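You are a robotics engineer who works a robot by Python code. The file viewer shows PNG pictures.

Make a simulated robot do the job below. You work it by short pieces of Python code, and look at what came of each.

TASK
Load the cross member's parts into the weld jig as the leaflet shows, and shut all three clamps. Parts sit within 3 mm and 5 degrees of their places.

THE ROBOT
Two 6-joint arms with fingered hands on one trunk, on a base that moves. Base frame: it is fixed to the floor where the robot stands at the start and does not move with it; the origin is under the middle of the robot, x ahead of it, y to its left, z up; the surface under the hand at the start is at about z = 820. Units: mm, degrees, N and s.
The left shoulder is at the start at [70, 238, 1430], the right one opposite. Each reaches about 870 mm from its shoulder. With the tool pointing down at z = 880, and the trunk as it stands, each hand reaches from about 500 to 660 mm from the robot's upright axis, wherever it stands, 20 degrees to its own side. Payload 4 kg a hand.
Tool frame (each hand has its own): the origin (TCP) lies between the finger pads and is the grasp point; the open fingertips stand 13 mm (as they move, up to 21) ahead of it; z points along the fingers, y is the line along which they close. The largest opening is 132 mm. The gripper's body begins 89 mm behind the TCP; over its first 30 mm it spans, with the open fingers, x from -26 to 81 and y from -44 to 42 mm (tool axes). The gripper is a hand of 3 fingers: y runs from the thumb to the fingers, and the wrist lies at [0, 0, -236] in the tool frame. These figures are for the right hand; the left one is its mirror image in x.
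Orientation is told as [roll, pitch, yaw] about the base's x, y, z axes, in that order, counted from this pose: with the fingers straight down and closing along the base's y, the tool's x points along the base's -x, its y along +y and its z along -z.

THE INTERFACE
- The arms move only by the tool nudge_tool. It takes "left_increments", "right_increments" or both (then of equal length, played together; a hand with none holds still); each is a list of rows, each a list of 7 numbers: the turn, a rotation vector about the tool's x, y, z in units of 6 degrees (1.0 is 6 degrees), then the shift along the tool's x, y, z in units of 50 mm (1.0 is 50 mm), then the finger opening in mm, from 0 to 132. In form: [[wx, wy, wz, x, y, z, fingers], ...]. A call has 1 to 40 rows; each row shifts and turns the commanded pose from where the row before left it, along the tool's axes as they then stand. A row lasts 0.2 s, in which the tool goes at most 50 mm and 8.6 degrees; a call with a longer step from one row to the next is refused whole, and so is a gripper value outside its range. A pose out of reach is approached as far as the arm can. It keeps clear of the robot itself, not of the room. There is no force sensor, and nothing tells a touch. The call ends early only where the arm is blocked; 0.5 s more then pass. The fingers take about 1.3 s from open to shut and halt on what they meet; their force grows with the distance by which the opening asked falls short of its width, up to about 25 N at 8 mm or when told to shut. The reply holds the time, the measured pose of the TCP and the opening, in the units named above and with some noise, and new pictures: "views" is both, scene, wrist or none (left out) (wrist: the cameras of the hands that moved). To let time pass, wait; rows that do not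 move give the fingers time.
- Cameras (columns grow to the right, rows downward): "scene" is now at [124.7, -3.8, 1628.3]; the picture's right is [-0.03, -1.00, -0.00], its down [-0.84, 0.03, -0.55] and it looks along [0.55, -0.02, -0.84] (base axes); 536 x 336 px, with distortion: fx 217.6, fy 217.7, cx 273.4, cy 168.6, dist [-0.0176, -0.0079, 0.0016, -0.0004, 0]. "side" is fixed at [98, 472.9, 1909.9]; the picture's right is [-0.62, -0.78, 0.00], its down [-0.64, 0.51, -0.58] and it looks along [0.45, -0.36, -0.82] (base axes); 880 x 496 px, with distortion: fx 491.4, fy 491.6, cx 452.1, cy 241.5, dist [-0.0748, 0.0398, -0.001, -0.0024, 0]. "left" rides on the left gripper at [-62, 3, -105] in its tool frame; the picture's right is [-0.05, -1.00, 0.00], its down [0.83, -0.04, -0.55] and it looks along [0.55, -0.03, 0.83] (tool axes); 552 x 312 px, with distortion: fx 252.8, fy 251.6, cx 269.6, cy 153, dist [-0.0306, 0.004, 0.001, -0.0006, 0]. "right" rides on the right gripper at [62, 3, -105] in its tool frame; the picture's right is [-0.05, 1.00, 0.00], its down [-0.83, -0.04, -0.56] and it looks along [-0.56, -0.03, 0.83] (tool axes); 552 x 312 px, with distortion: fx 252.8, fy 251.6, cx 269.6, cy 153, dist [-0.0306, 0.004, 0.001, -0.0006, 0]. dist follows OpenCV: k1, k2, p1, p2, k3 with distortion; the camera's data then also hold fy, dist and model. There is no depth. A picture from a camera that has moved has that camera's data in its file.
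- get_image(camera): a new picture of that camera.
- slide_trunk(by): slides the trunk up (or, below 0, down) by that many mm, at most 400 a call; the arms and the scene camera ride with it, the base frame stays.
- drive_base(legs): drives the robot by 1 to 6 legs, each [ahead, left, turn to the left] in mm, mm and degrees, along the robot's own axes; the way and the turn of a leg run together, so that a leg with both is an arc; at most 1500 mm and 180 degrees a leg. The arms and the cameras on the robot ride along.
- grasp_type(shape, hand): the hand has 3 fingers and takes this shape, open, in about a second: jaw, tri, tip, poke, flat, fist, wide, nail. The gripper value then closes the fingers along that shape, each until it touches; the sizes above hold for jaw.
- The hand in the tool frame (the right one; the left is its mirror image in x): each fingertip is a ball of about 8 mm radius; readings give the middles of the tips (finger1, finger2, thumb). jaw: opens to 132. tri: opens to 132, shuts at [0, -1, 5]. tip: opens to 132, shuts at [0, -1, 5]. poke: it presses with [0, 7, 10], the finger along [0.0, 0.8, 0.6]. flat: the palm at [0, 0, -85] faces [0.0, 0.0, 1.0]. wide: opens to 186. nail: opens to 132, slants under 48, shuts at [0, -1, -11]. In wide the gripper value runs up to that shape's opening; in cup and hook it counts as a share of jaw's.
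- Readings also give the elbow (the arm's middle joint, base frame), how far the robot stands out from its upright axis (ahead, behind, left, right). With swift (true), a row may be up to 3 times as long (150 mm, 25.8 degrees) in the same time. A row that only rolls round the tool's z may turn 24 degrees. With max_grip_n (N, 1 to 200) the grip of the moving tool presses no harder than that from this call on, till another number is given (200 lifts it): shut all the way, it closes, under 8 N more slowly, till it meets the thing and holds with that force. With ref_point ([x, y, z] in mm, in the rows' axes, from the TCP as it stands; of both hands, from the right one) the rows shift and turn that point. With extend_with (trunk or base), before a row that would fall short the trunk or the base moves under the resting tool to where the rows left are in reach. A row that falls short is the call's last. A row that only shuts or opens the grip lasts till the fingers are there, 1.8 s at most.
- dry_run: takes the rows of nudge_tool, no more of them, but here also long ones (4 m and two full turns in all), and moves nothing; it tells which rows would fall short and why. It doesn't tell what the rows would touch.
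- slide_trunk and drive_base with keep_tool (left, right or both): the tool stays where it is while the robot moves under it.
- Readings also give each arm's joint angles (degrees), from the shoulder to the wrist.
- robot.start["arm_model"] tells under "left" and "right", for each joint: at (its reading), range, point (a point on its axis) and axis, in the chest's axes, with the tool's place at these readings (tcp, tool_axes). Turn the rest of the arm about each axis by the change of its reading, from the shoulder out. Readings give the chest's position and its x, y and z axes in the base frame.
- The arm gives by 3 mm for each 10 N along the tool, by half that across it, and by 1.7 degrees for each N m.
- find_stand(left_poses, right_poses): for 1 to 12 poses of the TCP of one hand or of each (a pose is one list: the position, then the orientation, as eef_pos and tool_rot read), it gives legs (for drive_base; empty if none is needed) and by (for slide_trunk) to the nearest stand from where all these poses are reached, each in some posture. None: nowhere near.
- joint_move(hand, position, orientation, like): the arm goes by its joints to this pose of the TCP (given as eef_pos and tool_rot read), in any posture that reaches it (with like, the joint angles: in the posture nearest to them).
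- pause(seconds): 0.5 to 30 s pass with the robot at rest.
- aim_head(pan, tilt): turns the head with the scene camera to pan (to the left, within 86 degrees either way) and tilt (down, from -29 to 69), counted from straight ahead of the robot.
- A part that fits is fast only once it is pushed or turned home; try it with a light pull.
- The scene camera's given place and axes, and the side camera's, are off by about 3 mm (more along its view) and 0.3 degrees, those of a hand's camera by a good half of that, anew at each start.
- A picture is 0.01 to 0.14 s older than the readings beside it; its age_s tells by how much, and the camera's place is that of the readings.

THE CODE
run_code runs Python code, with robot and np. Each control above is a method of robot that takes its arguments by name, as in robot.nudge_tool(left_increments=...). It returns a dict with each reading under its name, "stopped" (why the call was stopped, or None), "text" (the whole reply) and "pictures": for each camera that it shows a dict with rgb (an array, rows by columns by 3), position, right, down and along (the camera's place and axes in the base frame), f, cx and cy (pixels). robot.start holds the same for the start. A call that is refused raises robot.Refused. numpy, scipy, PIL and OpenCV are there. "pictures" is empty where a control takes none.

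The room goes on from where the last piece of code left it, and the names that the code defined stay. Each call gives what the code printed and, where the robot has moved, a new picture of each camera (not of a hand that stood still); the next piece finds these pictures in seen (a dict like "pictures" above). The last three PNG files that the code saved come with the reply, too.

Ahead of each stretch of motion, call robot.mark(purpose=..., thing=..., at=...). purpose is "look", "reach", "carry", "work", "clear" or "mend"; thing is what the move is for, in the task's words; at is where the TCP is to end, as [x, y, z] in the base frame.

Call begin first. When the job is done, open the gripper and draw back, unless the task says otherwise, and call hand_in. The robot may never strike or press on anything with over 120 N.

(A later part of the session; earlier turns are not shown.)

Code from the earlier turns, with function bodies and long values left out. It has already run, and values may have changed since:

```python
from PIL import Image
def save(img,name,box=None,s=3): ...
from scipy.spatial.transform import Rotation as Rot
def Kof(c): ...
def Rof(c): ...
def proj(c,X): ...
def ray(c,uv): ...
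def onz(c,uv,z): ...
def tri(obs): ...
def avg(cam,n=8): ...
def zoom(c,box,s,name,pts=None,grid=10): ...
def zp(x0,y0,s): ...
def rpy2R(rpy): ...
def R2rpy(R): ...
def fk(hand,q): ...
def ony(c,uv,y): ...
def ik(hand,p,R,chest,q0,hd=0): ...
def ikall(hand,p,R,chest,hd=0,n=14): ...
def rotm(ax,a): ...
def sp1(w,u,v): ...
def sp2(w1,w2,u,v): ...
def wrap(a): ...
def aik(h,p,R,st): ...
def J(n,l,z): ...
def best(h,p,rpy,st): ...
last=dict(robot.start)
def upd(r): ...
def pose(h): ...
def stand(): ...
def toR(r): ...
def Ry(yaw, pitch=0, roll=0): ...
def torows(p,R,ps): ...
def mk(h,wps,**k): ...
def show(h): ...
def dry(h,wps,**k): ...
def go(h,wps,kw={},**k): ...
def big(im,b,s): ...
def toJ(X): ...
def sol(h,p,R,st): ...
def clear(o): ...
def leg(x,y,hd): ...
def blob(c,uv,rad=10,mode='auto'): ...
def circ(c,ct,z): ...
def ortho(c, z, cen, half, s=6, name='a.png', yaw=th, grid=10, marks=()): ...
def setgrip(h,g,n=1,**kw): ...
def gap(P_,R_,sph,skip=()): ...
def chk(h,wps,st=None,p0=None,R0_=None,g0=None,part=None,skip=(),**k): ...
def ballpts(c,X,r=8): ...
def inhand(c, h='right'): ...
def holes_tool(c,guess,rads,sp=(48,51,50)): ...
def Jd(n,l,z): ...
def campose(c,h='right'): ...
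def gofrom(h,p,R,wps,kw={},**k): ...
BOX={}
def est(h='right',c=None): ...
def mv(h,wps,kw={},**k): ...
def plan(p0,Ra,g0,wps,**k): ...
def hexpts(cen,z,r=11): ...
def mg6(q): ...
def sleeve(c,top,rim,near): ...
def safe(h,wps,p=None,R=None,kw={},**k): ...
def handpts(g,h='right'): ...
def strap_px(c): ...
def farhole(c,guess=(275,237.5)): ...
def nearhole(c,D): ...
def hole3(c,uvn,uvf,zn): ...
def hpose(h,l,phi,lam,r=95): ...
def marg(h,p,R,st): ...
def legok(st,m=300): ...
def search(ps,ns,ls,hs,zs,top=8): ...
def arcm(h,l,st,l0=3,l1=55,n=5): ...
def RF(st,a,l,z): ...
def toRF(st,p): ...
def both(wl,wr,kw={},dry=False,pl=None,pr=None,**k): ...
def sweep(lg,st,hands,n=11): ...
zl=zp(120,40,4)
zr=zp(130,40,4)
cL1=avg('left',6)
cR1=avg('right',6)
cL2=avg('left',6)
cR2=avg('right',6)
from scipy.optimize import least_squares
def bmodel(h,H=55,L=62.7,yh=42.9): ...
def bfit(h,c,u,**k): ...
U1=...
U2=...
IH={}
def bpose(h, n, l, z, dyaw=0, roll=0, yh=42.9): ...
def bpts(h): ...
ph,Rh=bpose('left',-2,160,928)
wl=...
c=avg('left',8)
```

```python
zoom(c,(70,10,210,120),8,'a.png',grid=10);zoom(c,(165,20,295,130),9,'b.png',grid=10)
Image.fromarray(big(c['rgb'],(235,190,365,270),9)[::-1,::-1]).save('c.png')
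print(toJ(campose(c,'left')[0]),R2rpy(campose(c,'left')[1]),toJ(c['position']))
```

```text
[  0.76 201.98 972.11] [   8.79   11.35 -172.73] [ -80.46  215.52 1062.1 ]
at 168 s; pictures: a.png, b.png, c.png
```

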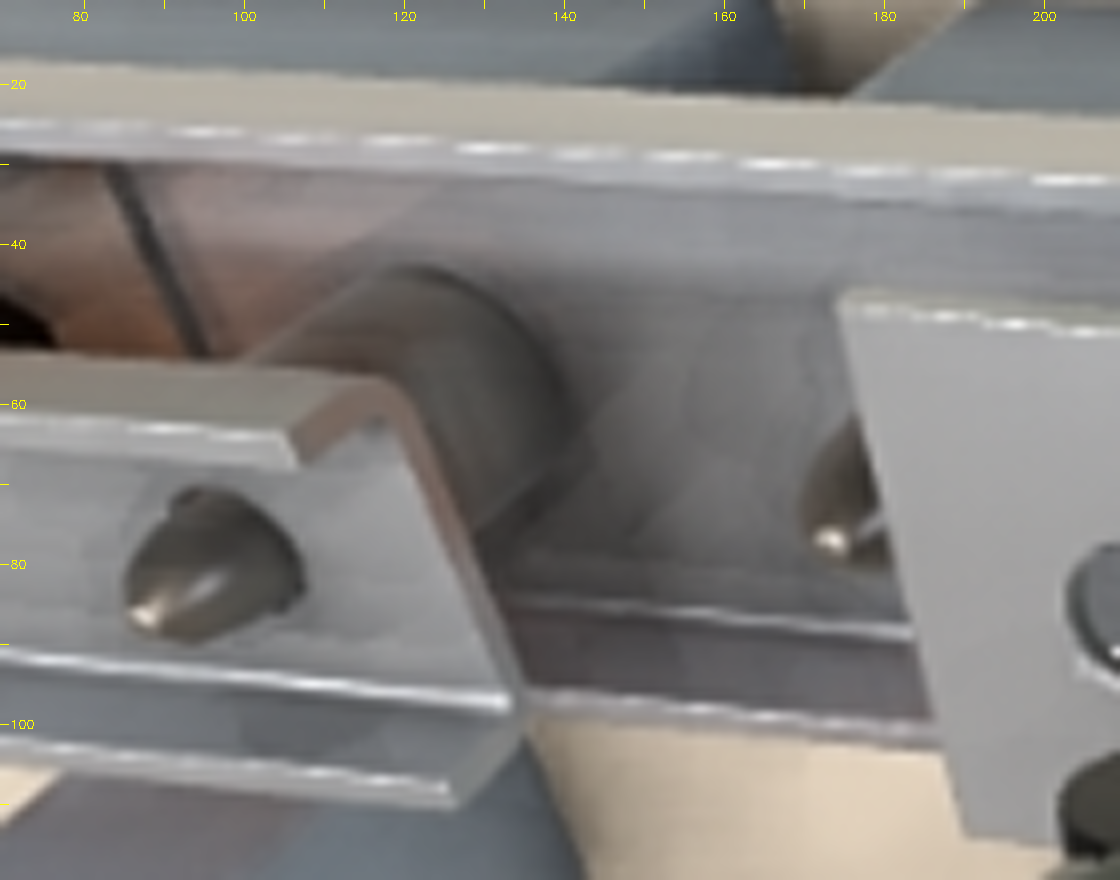

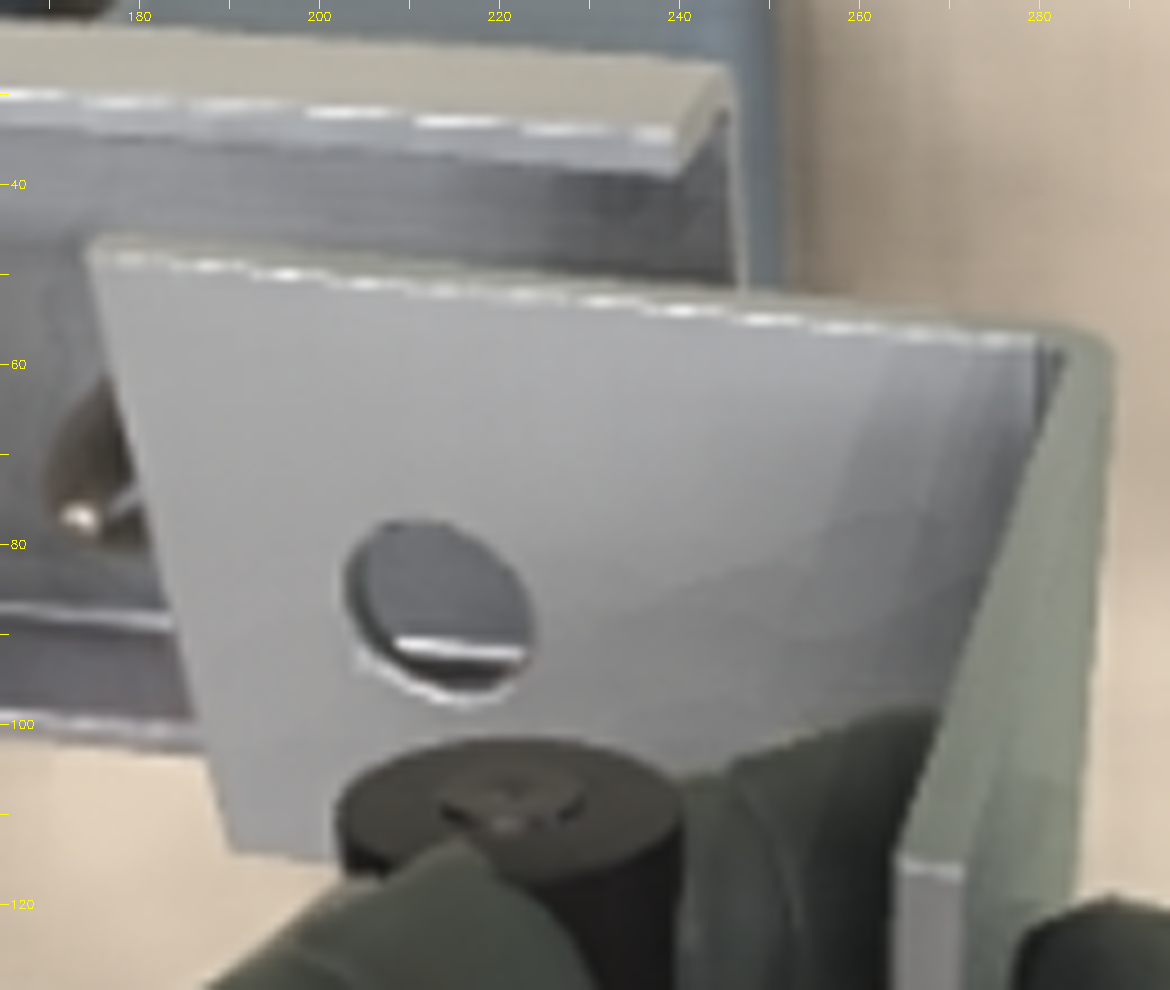

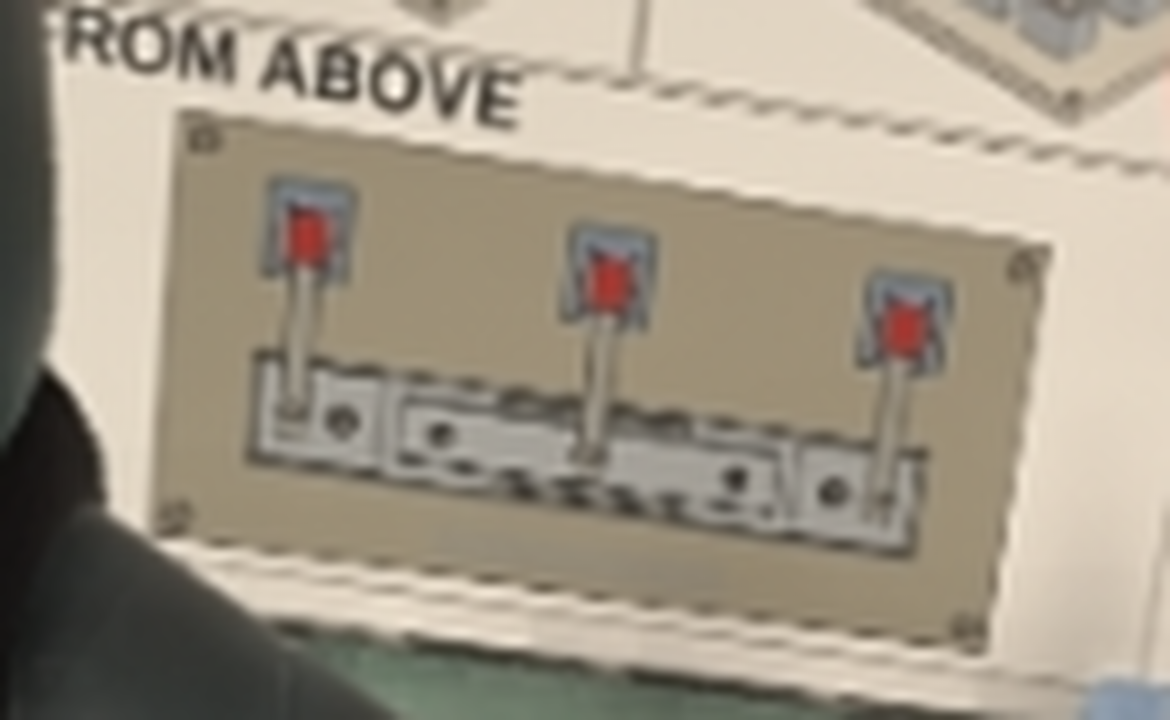

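```python
za=zp(70,10,8);zb=zp(165,20,9);z4=zp(100,0,4)
for dz in(-3,0,3):
    print(dz,'pin125',toJ(onz(c,[za(828,543)],919+dz)),'pin75',toJ(onz(c,[za(143,618)],940+dz)))
    print('  near inner',toJ(onz(c,[za(20,155),za(1100,216),zb(677,177)],907+dz))[:,:2].round(1).tolist(),'near outer',toJ(onz(c,[za(20,121),za(1100,176),zb(675,129)],907+dz))[:,:2].round(1).tolist())
    print('  far inner',toJ(onz(c,[za(560,692),za(900,720)],907+dz))[:,:2].round(1).tolist(),'far outer',toJ(onz(c,[za(560,716),za(900,746)],907+dz))[:,:2].round(1).tolist())
u=[zb(930,866),z4(669,757),zb(88,256),zb(229,850),zb(1064,345),zb(439,613)]
Rb,tb,res=bfit('left',c,u);IH['left']=(Rb,tb);p,R=campose(c,'left');print(res,R2rpy(R@Rb),toJ(p+R@(tb+Rb@[0,42.9,0])),toJ(p+R@tb))
```

```text
-3 pin125 [[  4.92 126.22 916.  ]] pin75 [[  4.9   76.13 937.  ]]
  near inner [[-19.3, 52.5], [-19.8, 150.4], [-19.5, 171.9]] near outer [[-22.1, 54.2], [-22.9, 150.9], [-22.8, 172.0]]
  far inner [[31.6, 84.7], [30.9, 121.4]] far outer [[34.6, 83.6], [34.1, 120.6]]
0 pin125 [[  3.17 128.06 919.  ]] pin75 [[  2.86  79.47 940.  ]]
  near inner [[-20.4, 55.6], [-20.9, 151.6], [-20.7, 172.7]] near outer [[-23.3, 57.2], [-24.0, 152.1], [-23.9, 172.8]]
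  far inner [[29.5, 87.1], [28.8, 123.2]] far outer [[32.4, 86.1], [31.9, 122.4]]
3 pin125 [[  1.42 129.89 922.  ]] pin75 [[  0.81  82.81 943.  ]]
  near inner [[-21.6, 58.7], [-22.1, 152.9], [-21.8, 173.5]] near outer [[-24.4, 60.3], [-25.1, 153.3], [-25.0, 173.6]]
  far inner [[27.4, 89.6], [26.7, 125.0]] far outer [[30.2, 88.6], [29.7, 124.2]]
[ 0.1  0.1 -0.3 -0.2 -0.3 -0.3  0.2  0.4  0.  -0.   0.1  0.1] [  -0.91   -0.05 -172.86] [  0.19 161.03 928.99] [  0.53 203.93 929.67]
at 168 s; pictures: none, as the robot has not moved
```

```python
p,R=campose(c,'left')
w1=bpose('left',4.1,127.3,927,0.35);w2=bpose('left',4.1,127.3,910,0.35)
print(toJ(w1[0]),R2rpy(w1[1]));chk('left',[(w1[0],w1[1],None,22),(w2[0],None,None,8)],blend=6)
gofrom('left',p,R,[(w1[0],w1[1],None,22),(w2[0],None,None,8)],blend=6)
c=avg('left',8);zoom(c,(140,0,310,130),7,'a.png',grid=10)
```

```text
[  4.04 168.93 969.46] [   9.72   11.4  -171.73]
[  0. 192. 971.] (18, 195) (10, 'pad0') 
[  3. 176. 970.] (19, 188) (7, 'pad0') 
[  4. 169. 966.] (20, 181) (7, 'pad0') 
[  4. 169. 959.] (21, 175) (8, 'pad0') 
[  4. 169. 952.] (23, 170) (9, 'pad0') 
left [474.2 189.7 952.8] [   9.8   11.6 -171.7] w 0.0 q [-28.2  15.2   0.  122.1  15.  -77.9 -56.5] chest [  81.9   35.8 1479.5] t 168.9
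  rows 5 J [  1.74 167.73 952.8 ] aim [  4.04 168.93 952.46]
at 169 s; pictures: scene, left, side, a.png
```

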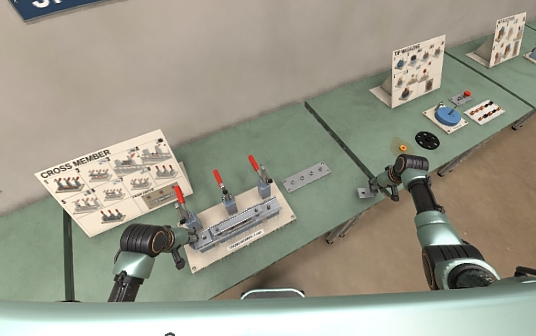

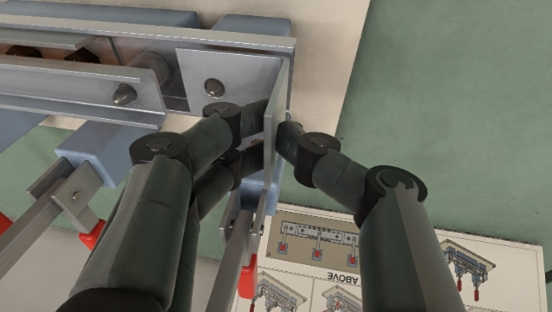

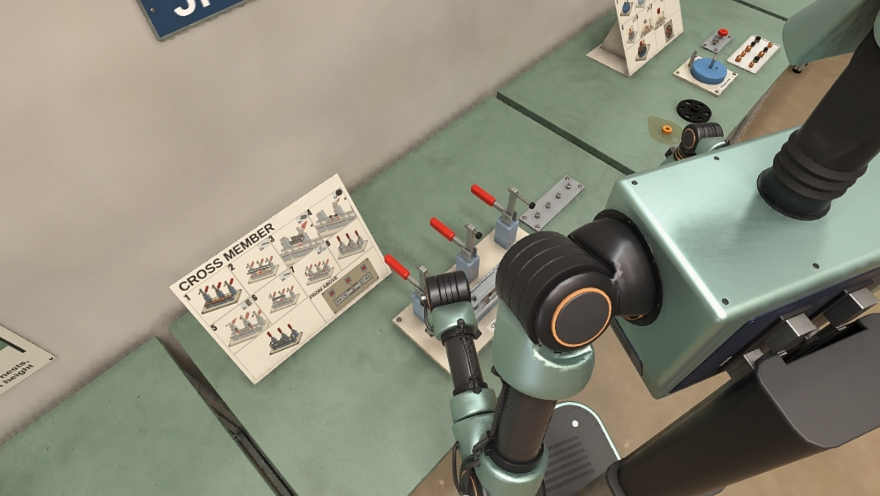

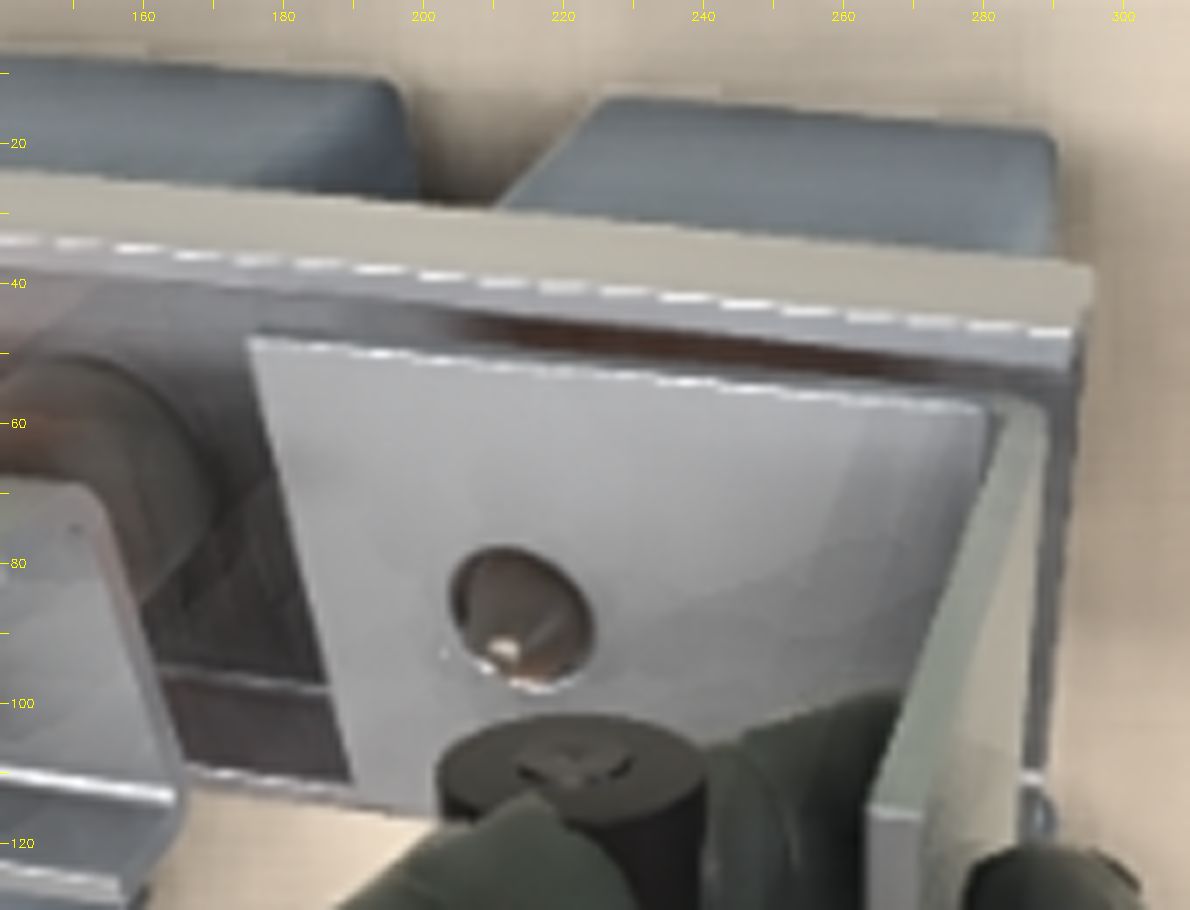

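```python
z7=zp(140,0,7);p,R=campose(c,'left');Rb,tb=IH['left'];hz=(p+R@(tb+Rb@[0,42.9,0]));print('hole',toJ(hz))
print('foot edge',toJ(onz(c,[z7(248,342),z7(985,411)],hz[2]+3)),'flange',toJ(onz(c,[z7(248,288),z7(1000,363),z7(300,773)],905.5)),'pin',toJ(onz(c,[z7(503,653)],917.5)),'hole',toJ(onz(c,[z7(521,618)],hz[2]+3)))
w3=(p+Jd(0.3,0,892.0-hz[2]),None,None,7)
gofrom('left',p,R,[w3])
c=avg('left',8);zoom(c,(140,0,310,200),5,'a.png',grid=10)
```

```text
hole [  2.1  126.91 909.71]
foot edge [[-20.38 107.36 912.71]
 [-20.95 166.8  912.71]] flange [[-21.69 104.27 905.5 ]
 [-21.69 166.87 905.5 ]
 [ 28.13  97.72 905.5 ]] pin [[  2.76 127.21 917.5 ]] hole [[  2.12 127.23 912.71]]
left [474.4 188.9 934.5] [   9.9   11.5 -171.7] w 0.0 q [-27.8  14.1   0.  118.8  14.5 -75.1 -57.9] chest [  81.9   36.  1479.5] t 170.0
  rows 3 J [  1.83 166.91 934.5 ] aim [  2.21 168.68 934.31]
at 170 s; pictures: scene, left, side, a.png
```

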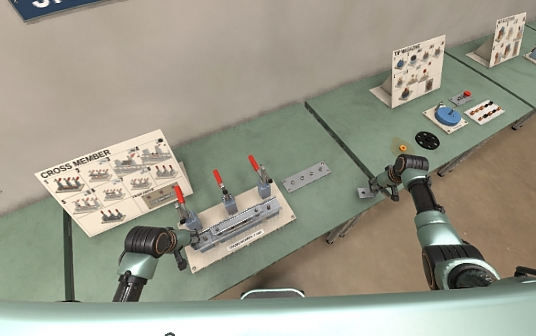

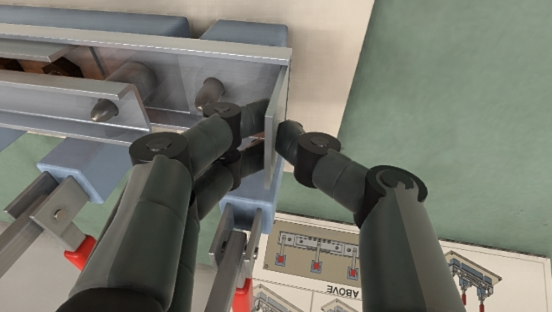

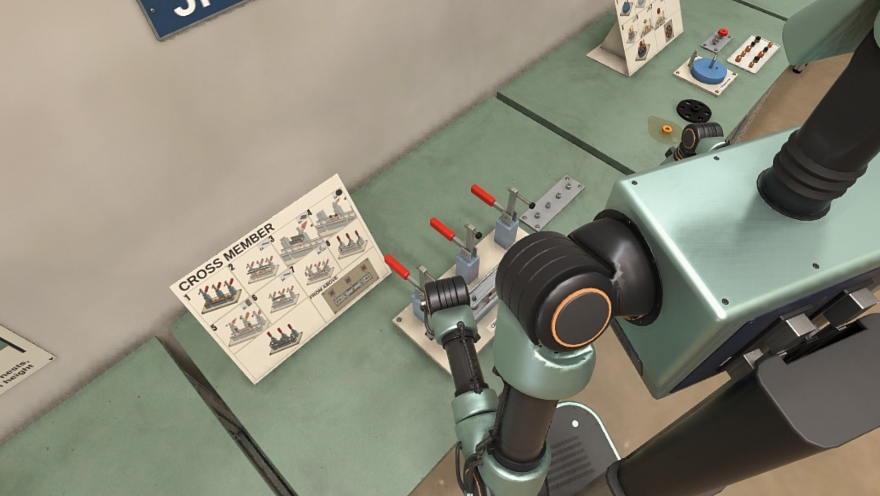

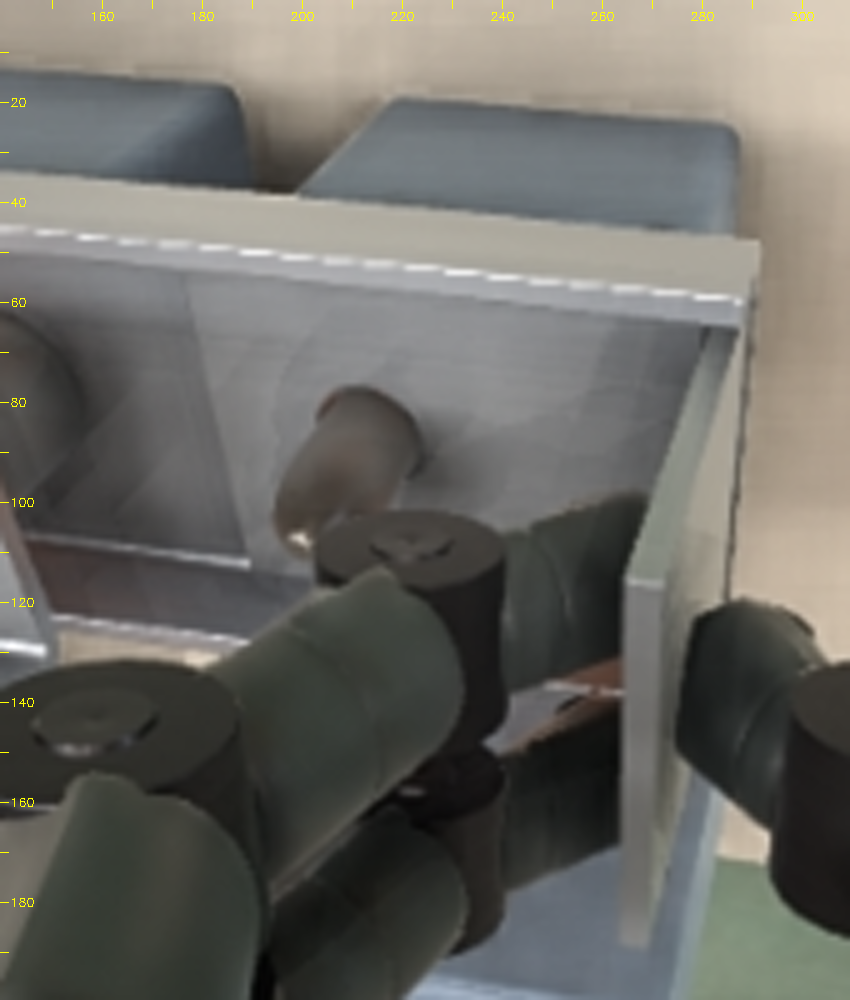

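```python
robot.mark(purpose='clear',thing='left L-bracket',at=[float(x) for x in J(-70,200,990)])
setgrip('left',24)
c=avg('left',6);zoom(c,(140,0,310,200),5,'a.png',grid=10)
plR=[('right',*bpose('right',*x)) for x in((0,-125,893.5),(0,-125,928),(-2,-160,928),(-25,-175,935))]
ps=plR+[('right',*hpose('right',l,phi,lm)) for l in(151,-151) for phi,lm in((91,75),(9,9),(50,42))]+[('right',hpose('right',l,9,9)[0]+[0,0,60],Ry(7.6,-15)) for l in(151,-151)]
for r_ in search(ps,range(-520,-379,10),range(240,401,10),(13,15,17,19,21,23,25,28),(1480,1490),14): print(r_)
print(toJ(plR[0][1]),R2rpy(plR[0][2]))
```

```text
left [475.2 188.9 934.6] [   9.9   11.6 -171.6] w 24.1 q [-27.8  14.    0.  118.7  14.4 -75.  -58. ] chest [  81.9   35.6 1479.5] t 171.1
  tips [[-12.5, 18.4, 4.7], [11.9, 19.0, 5.0], [0.1, -21.1, 4.0]]
(np.float64(21.2), -430, 350, 17, 1490)
(np.float64(21.1), -440, 350, 17, 1480)
(np.float64(20.7), -430, 360, 15, 1480)
(np.float64(20.5), -430, 360, 17, 1490)
(np.float64(19.1), -460, 330, 19, 1480)
(np.float64(18.3), -420, 380, 17, 1490)
(np.float64(18.3), -450, 340, 17, 1480)
(np.float64(18.2), -420, 370, 17, 1490)
(np.float64(18.2), -450, 330, 19, 1490)
(np.float64(18.1), -450, 340, 19, 1490)
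(np.float64(17.6), -440, 340, 17, 1490)
(np.float64(17.6), -440, 340, 17, 1480)
(np.float64(17.3), -430, 350, 15, 1490)
(np.float64(17.2), -430, 350, 15, 1480)
[  -0.29 -165.11  935.01] [  6.46 -12.3    7.71]
at 171 s; pictures: scene, left, side, a.png
```

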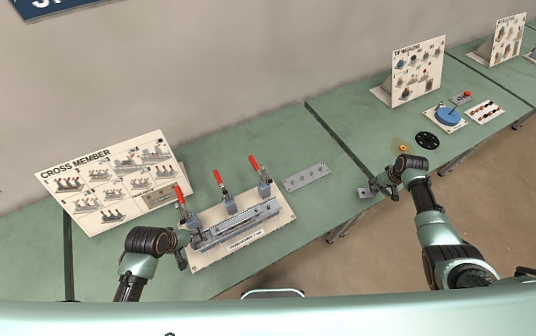

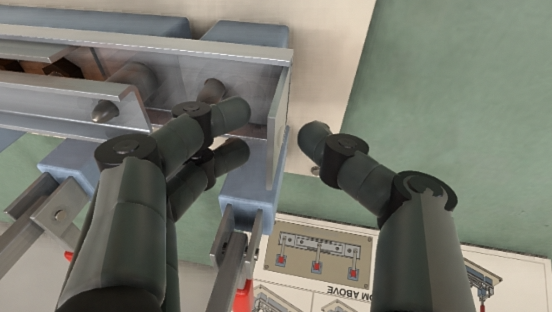

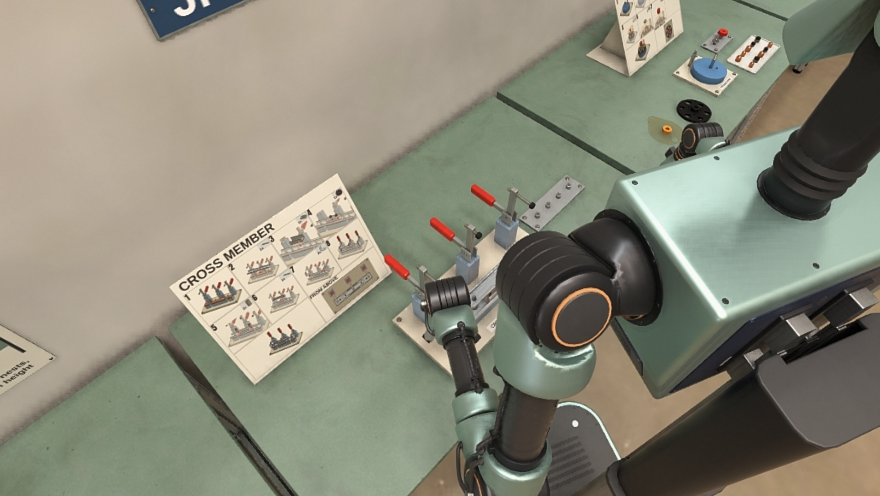

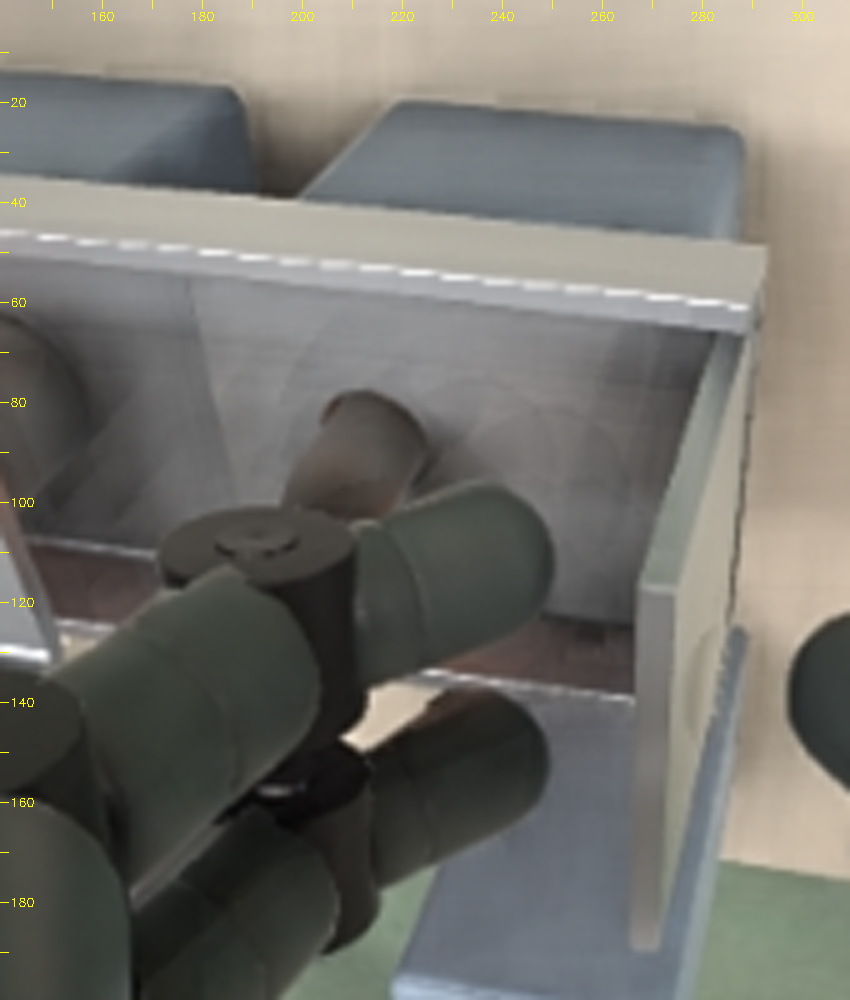

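```python
cs=avg('side',4)
sts=[(18.7,-48,45.1,0),(80.7,37.9,-18.2,0)];uv=[(550.3,435.5),(575,424)]
s=least_squares(lambda x:np.concatenate([proj(cs,RF(s_,*x))[0]-u for s_,u in zip(sts,uv)]),[200,100,300]);print(s.x,s.fun)
zb_=s.x[2]
for s_,us in((sts[0],[(524,450),(528,425),(540,413),(560,411),(620,418),(640,428),(521,490)]),(sts[1],[(487,445),(490,470),(500,433),(570,403),(590,410),(610,440)])):
    print([toRF(s_,X)[:2].round().tolist() for X in onz(cs,us,zb_)])
cS=avg('scene',4);print([toRF(stand(),X)[:2].round().tolist() for X in onz(cS,[(243,296),(250,290),(295,289),(304,295)],zb_)])
stC=(*J(-450,338,0)[:2],18,1485);print(stC,toRF(stC,(304,579,0)),[round(marg(h,p,R,stC)) for h,p,R in ps])
```

```text
[ 146.43 -121.    233.63] [-0.1   0.33  0.35 -0.1 ]
[[231.0, -67.0], [221.0, -149.0], [181.0, -193.0], [114.0, -207.0], [-90.0, -203.0], [-155.0, -176.0], [236.0, 54.0]]
[[189.0, 182.0], [115.0, 203.0], [209.0, 127.0], [216.0, -137.0], [170.0, -190.0], [58.0, -204.0]]
[[194.0, 170.0], [223.0, 131.0], [219.0, -132.0], [186.0, -182.0]]
(np.float64(3.908276381898716), np.float64(298.726628635079), 18, 1485) [372.01 173.82   0.  ] [45, 37, 38, 24, 20, 30, 29, 31, 19, 54, 26, 41]
at 171 s; pictures: none, as the robot has not moved
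```

```python
st=stand();pc,Rc_=bpose('right',-25,-175,935)
pr=RF(st,*toRF(stC,pc));Rr=rotm((0,0,1),np.radians(st[2]-stC[2]))@Rc_;print(pr,R2rpy(Rr))
p0=pose('right')[0]
wr=[(p0+[-25,-3,55],None,None),(pr,Rr,None)]
pL,RL_=est('left')
wl=[(pL+Jd(-12,2,34),None,None,20),(RF(st,300,345,990),Ry(187.6-12,14,-4),None)]
BOX['brL']=((-24,27),(166,171),(893,949))
chk('left',wl);chk('right',wr);both(wl,wr,dry=True)
lg=leg(*stC[:3]);print(lg)
sweep(lg,st,[('right',pr,Rr,0),('left',wl[-1][0],wl[-1][1],24)])
```

```text
[ 190.02 -653.33  976.51] [  6.46 -12.3  -28.49]
[ -1. 168. 944.] (23, 165) (7, 'brL') 
[ -6. 171. 962.] (20, 183) (10, 'brL') 
[ -4. 189. 973.] (17, 198) (12, 'brL') 
[  5. 218. 982.] (16, 213) (21, 'pad0') 
[ 10. 238. 988.] (16, 225) (35, 'pad0') 
[ 13. 247. 990.] (16, 230) (42, 'pad0') 
[-127. -550.  906.] (44, 437) (343, 'chan') 
[-138. -550.  929.] (41, 449) (350, 'chan') 
[-166. -556.  953.] (39, 476) (370, 'chan') 
[-205. -569.  957.] (42, 512) (399, 'chan') 
[-245. -582.  961.] (47, 548) (430, 'chan') 
[-284. -595.  965.] (52, 586) (463, 'chan') 
[-324. -608.  970.] (43, 625) (497, 'chan') 
[-359. -620.  973.] (32, 660) (528, 'chan') 
[-382. -627.  976.] (24, 682) (548, 'chan') 
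[-391. -630.  977.] (19, 692) (557, 'chan') 
rows {'left': 6, 'right': 10}
DRY every row is in reach
left fingertips at the last pose, as now bent (base frame): [[462.0, 251.0, 984.0], [485.0, 249.0, 990.0], [477.0, 290.0, 985.0]]
right fingertips at the last pose, as now bent (base frame): [[184.0, -643.0, 969.0], [205.0, -655.0, 974.0], [188.0, -660.0, 972.0]]
[-78.54676987365009, 265.07921862721435, 36.2]
[  82.   36.  -18. 1480.] (array([ 190., -653.,  977.]), array([-391., -630.,  977.]), (557, 'chan')) (array([475., 270., 990.]), array([ 13., 247., 990.]), (42, 'pad0'))
[  82.   63.  -15. 1480.] (array([ 233., -617.,  977.]), array([-344., -600.,  977.]), (506, 'chan')) (array([459., 322., 990.]), array([  4., 300., 990.]), (95, 'pad0'))
[  80.   91.  -11. 1480.] (array([ 274., -579.,  977.]), array([-298., -568.,  977.]), (454, 'chan')) (array([440., 372., 990.]), array([ -8., 353., 990.]), (148, 'pad0'))
[  77.  118.   -7. 1480.] (array([ 312., -538.,  977.]), array([-255., -532.,  977.]), (403, 'chan')) (array([418., 422., 990.]), array([-23., 405., 990.]), (201, 'pad0'))
[  71.  145.   -4. 1480.] (array([ 348., -495.,  977.]), array([-214., -494.,  977.]), (352, 'chan')) (array([393., 470., 990.]), array([-42., 456., 990.]), (253, 'brL'))
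[  64.  172.   -0. 1480.] (array([ 381., -449.,  977.]), array([-175., -453.,  977.]), (302, 'chan')) (array([365., 517., 990.]), array([-63., 506., 990.]), (301, 'brL'))
[  56.  198.    4. 1480.] (array([ 411., -402.,  977.]), array([-139., -410.,  977.]), (252, 'chan')) (array([334., 561., 990.]), array([-88., 554., 990.]), (350, 'brL'))
[  45.  224.    7. 1480.] (array([ 438., -352.,  977.]), array([-106., -365.,  977.]), (201, 'pad2')) (array([300., 604., 990.]), array([-116.,  601.,  990.]), (399, 'brL'))
[  33.  249.   11. 1480.] (array([ 462., -301.,  977.]), array([ -76., -317.,  977.]), (146, 'pad2')) (array([264., 644., 990.]), array([-147.,  646.,  990.]), (448, 'brL'))
[  20.  273.   14. 1480.] (array([ 482., -249.,  977.]), array([ -48., -268.,  977.]), (92, 'pad2')) (array([225., 682., 990.]), array([-180.,  689.,  990.]), (497, 'brL'))
[   5.  296.   18. 1480.] (array([ 499., -196.,  977.]), array([ -24., -218.,  977.]), (42, 'pad2')) (array([184., 717., 990.]), array([-216.,  729.,  990.]), (545, 'brL'))
at 171 s; pictures: scene, side
```

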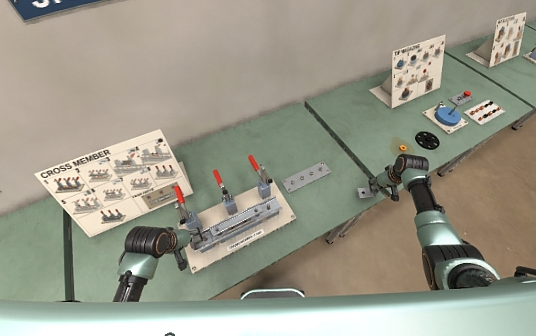

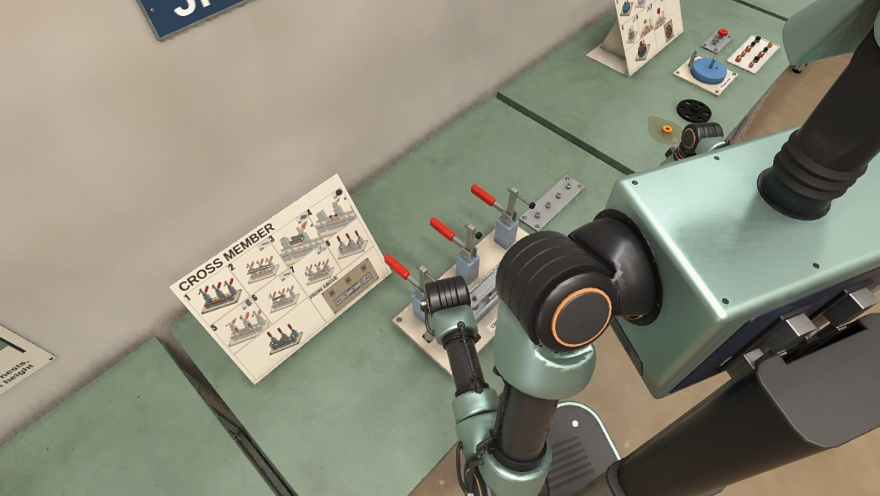

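```python
wl=[(pL+Jd(-14,2,44),None,None,22),(RF(st,290,335,990),Ry(187.6-8,13,-6),None)]
robot.mark(purpose='clear',thing='left L-bracket',at=[float(x) for x in wl[-1][0]])
ok=both(wl,wr,blend=20)
c=avg('right',4);zoom(c,(130,40,430,260),4,'a.png',grid=20)
cS=avg('scene',6);zoom(cS,(170,180,300,280),8,'b.png')
```

```text
rows {'left': 6, 'right': 11}
left [460.9 261.4 991. ] [  5.7  13.  179.3] w 24.1 q [-39.5  46.8   0.  129.8  29.1 -68.2 -43.4] chest [  80.2   35.7 1479.7] t 174.4
  J [ -1.96 240.56 991.  ] aim [ -0.6  242.26 990.  ]
right [ 190.7 -653.6  976.1] [  6.8 -12.1 -28.5] w 0.5 q [ -47.2   84.2    0.    80.4  109.1  -31.9 -106.3] chest [  80.2   35.7 1479.7] t 174.4
  J [-390.8  -630.67  976.1 ] aim [-391.44 -630.3   976.51]
at 174 s; pictures: scene, right, left, side, a.png, b.png
```

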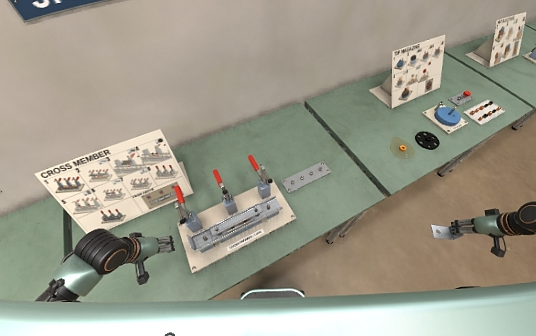

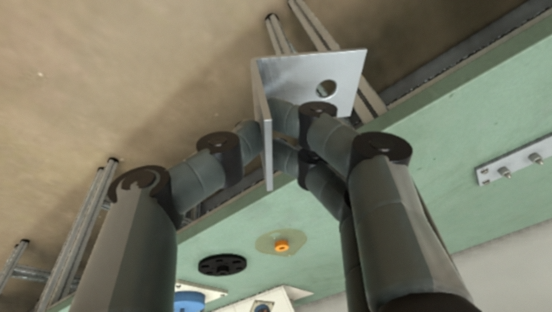

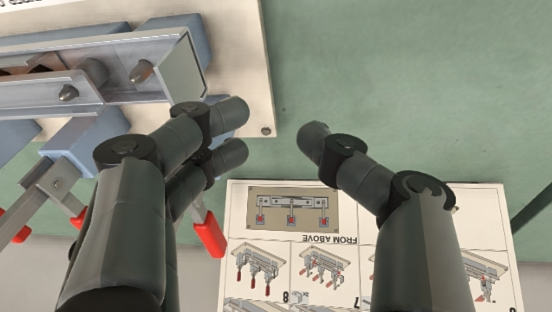

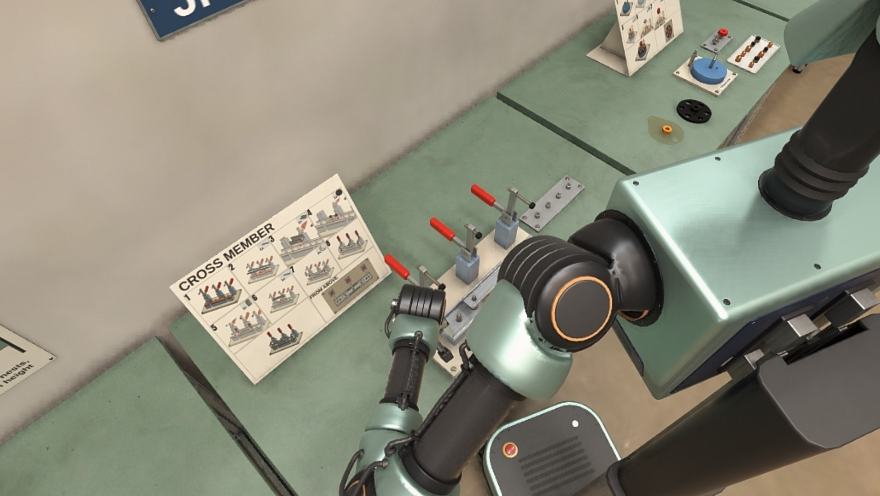

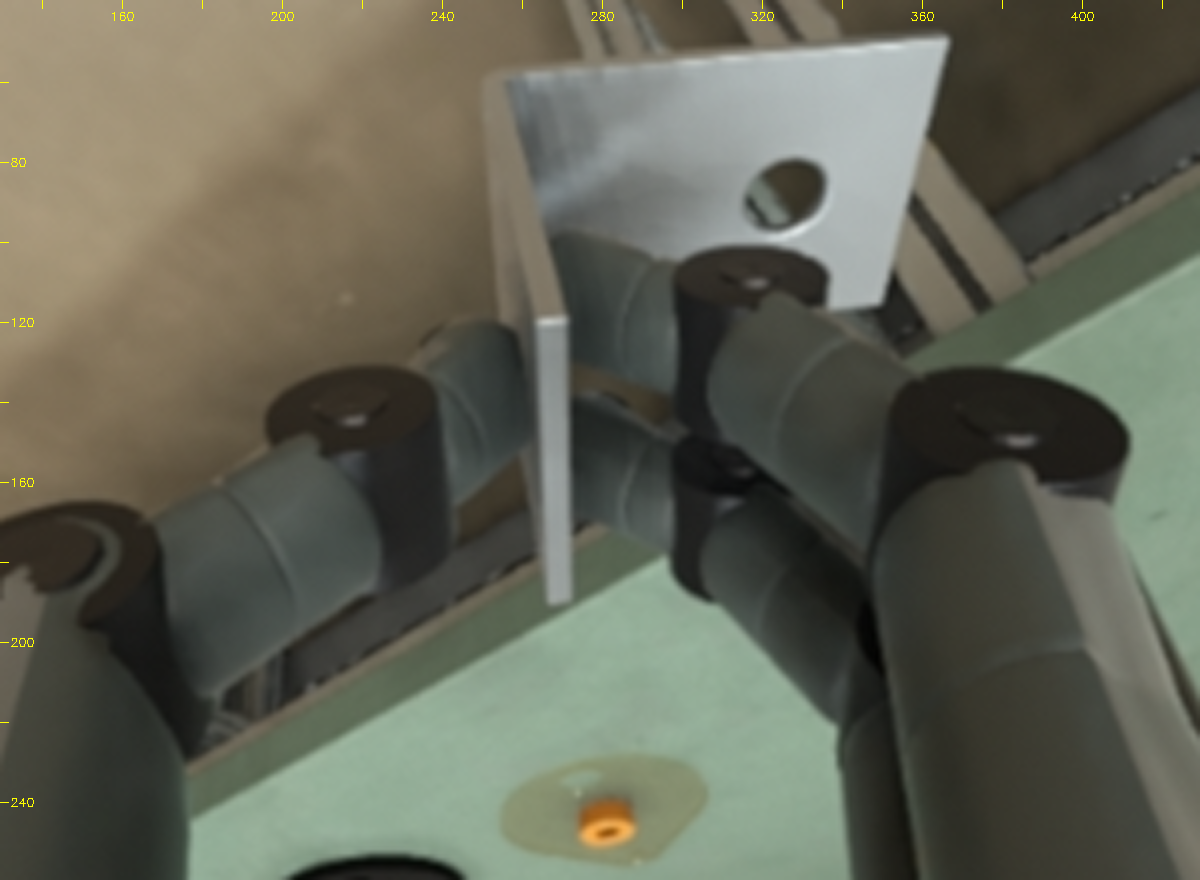

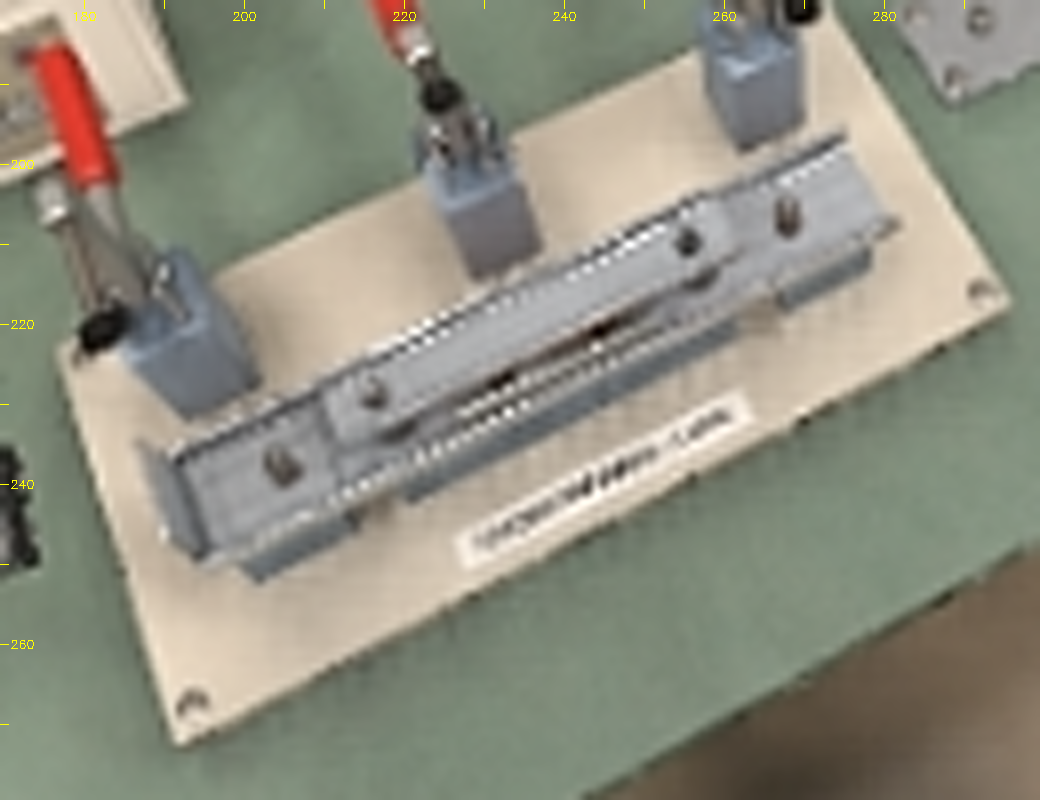

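```python
lg=leg(*stC[:3]);print(lg)
robot.mark(purpose='carry',thing='right L-bracket',at=[float(x) for x in bpose('right',0,-125,893.5)[0]])
r=upd(robot.drive_base(legs=[lg]));show('left');show('right');print(last['robot x, y, heading'],toJ(pose('right')[0]))
c=avg('right',8);cR3=c;zoom(c,(230,0,500,190),4,'a.png',grid=20,pts=proj(c,[J(0,-125,919),J(0,-125,893.5),J(0,-75,940),J(26,-170,907),J(-26,-170,907)]))
```

```text
[-78.54676987365009, 265.07921862721435, 36.2]
left [178.1 703.4 991.2] [   5.5   13.  -144.1] w 24.1 q [-39.5  46.8   0.  129.8  29.1 -68.2 -43.4] chest [   8.3  294.6 1479.3] t 176.7
right [ 505.9 -191.9  973.5] [  6.7 -12.3   8.2] w 0.0 q [ -49.6   86.     0.    80.8  111.9  -29.5 -107.2] chest [   8.3  294.6 1479.3] t 176.7
[4.6, 296.7, 18.2] [ -17.31 -214.71  973.5 ]
at 177 s; pictures: scene, right, left, side, a.png
```

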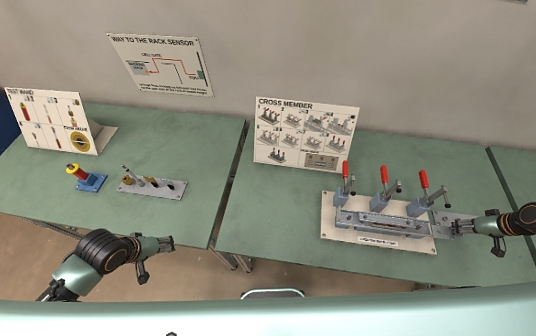

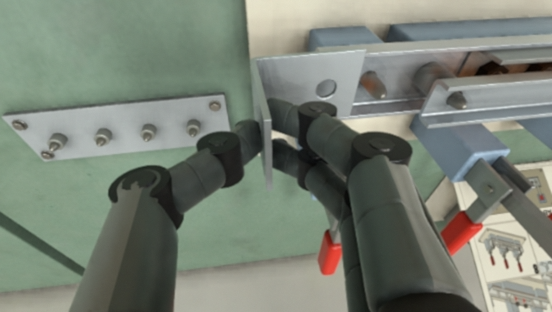

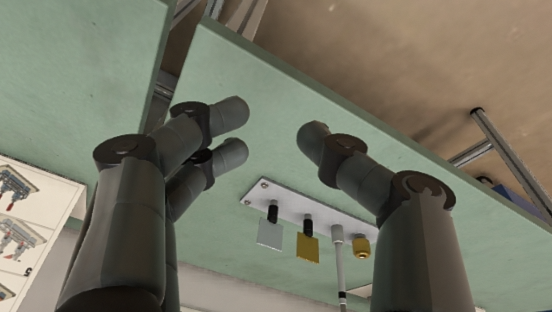

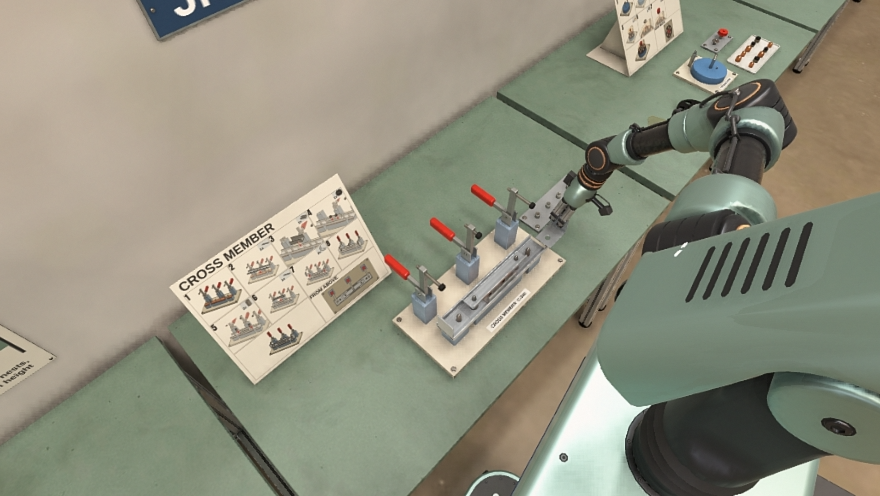

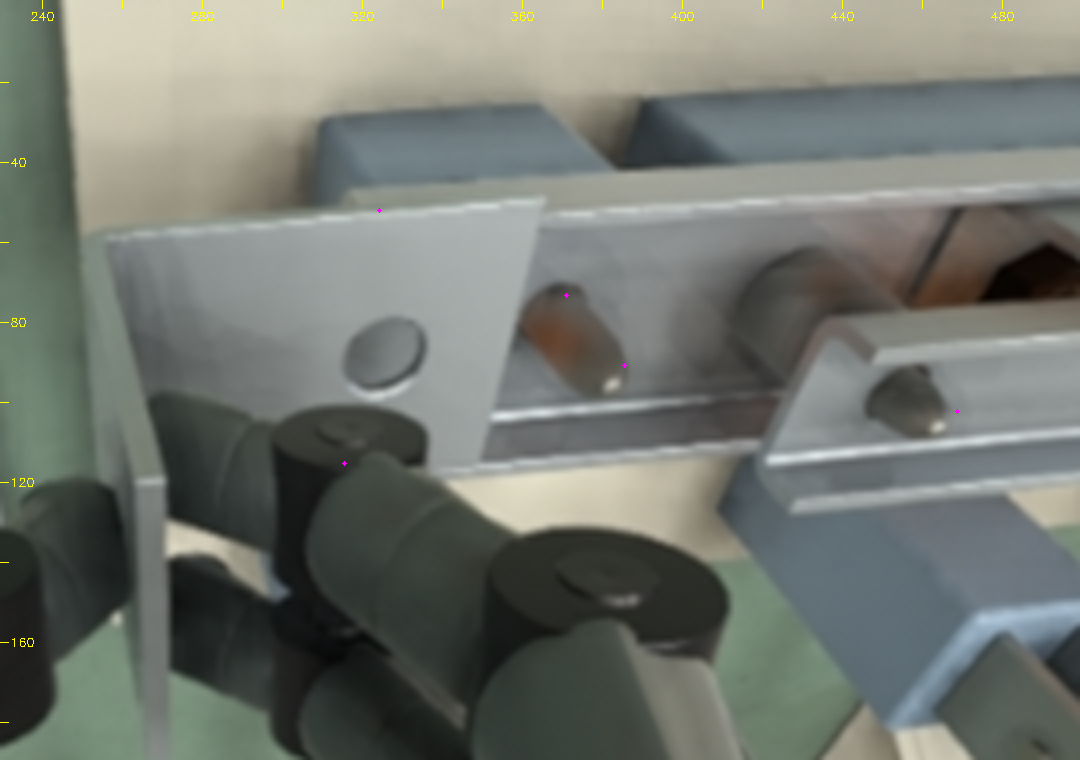

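```python
zoom(c,(345,35,485,135),8,'a.png',grid=10);zoom(c,(240,40,375,200),7,'b.png',grid=10)
print(toJ(campose(c,'right')[0]),R2rpy(campose(c,'right')[1]))
```

```text
[ -15.73 -214.69  974.25] [  6.81 -12.33   8.07]
at 177 s; pictures: a.png, b.png
```

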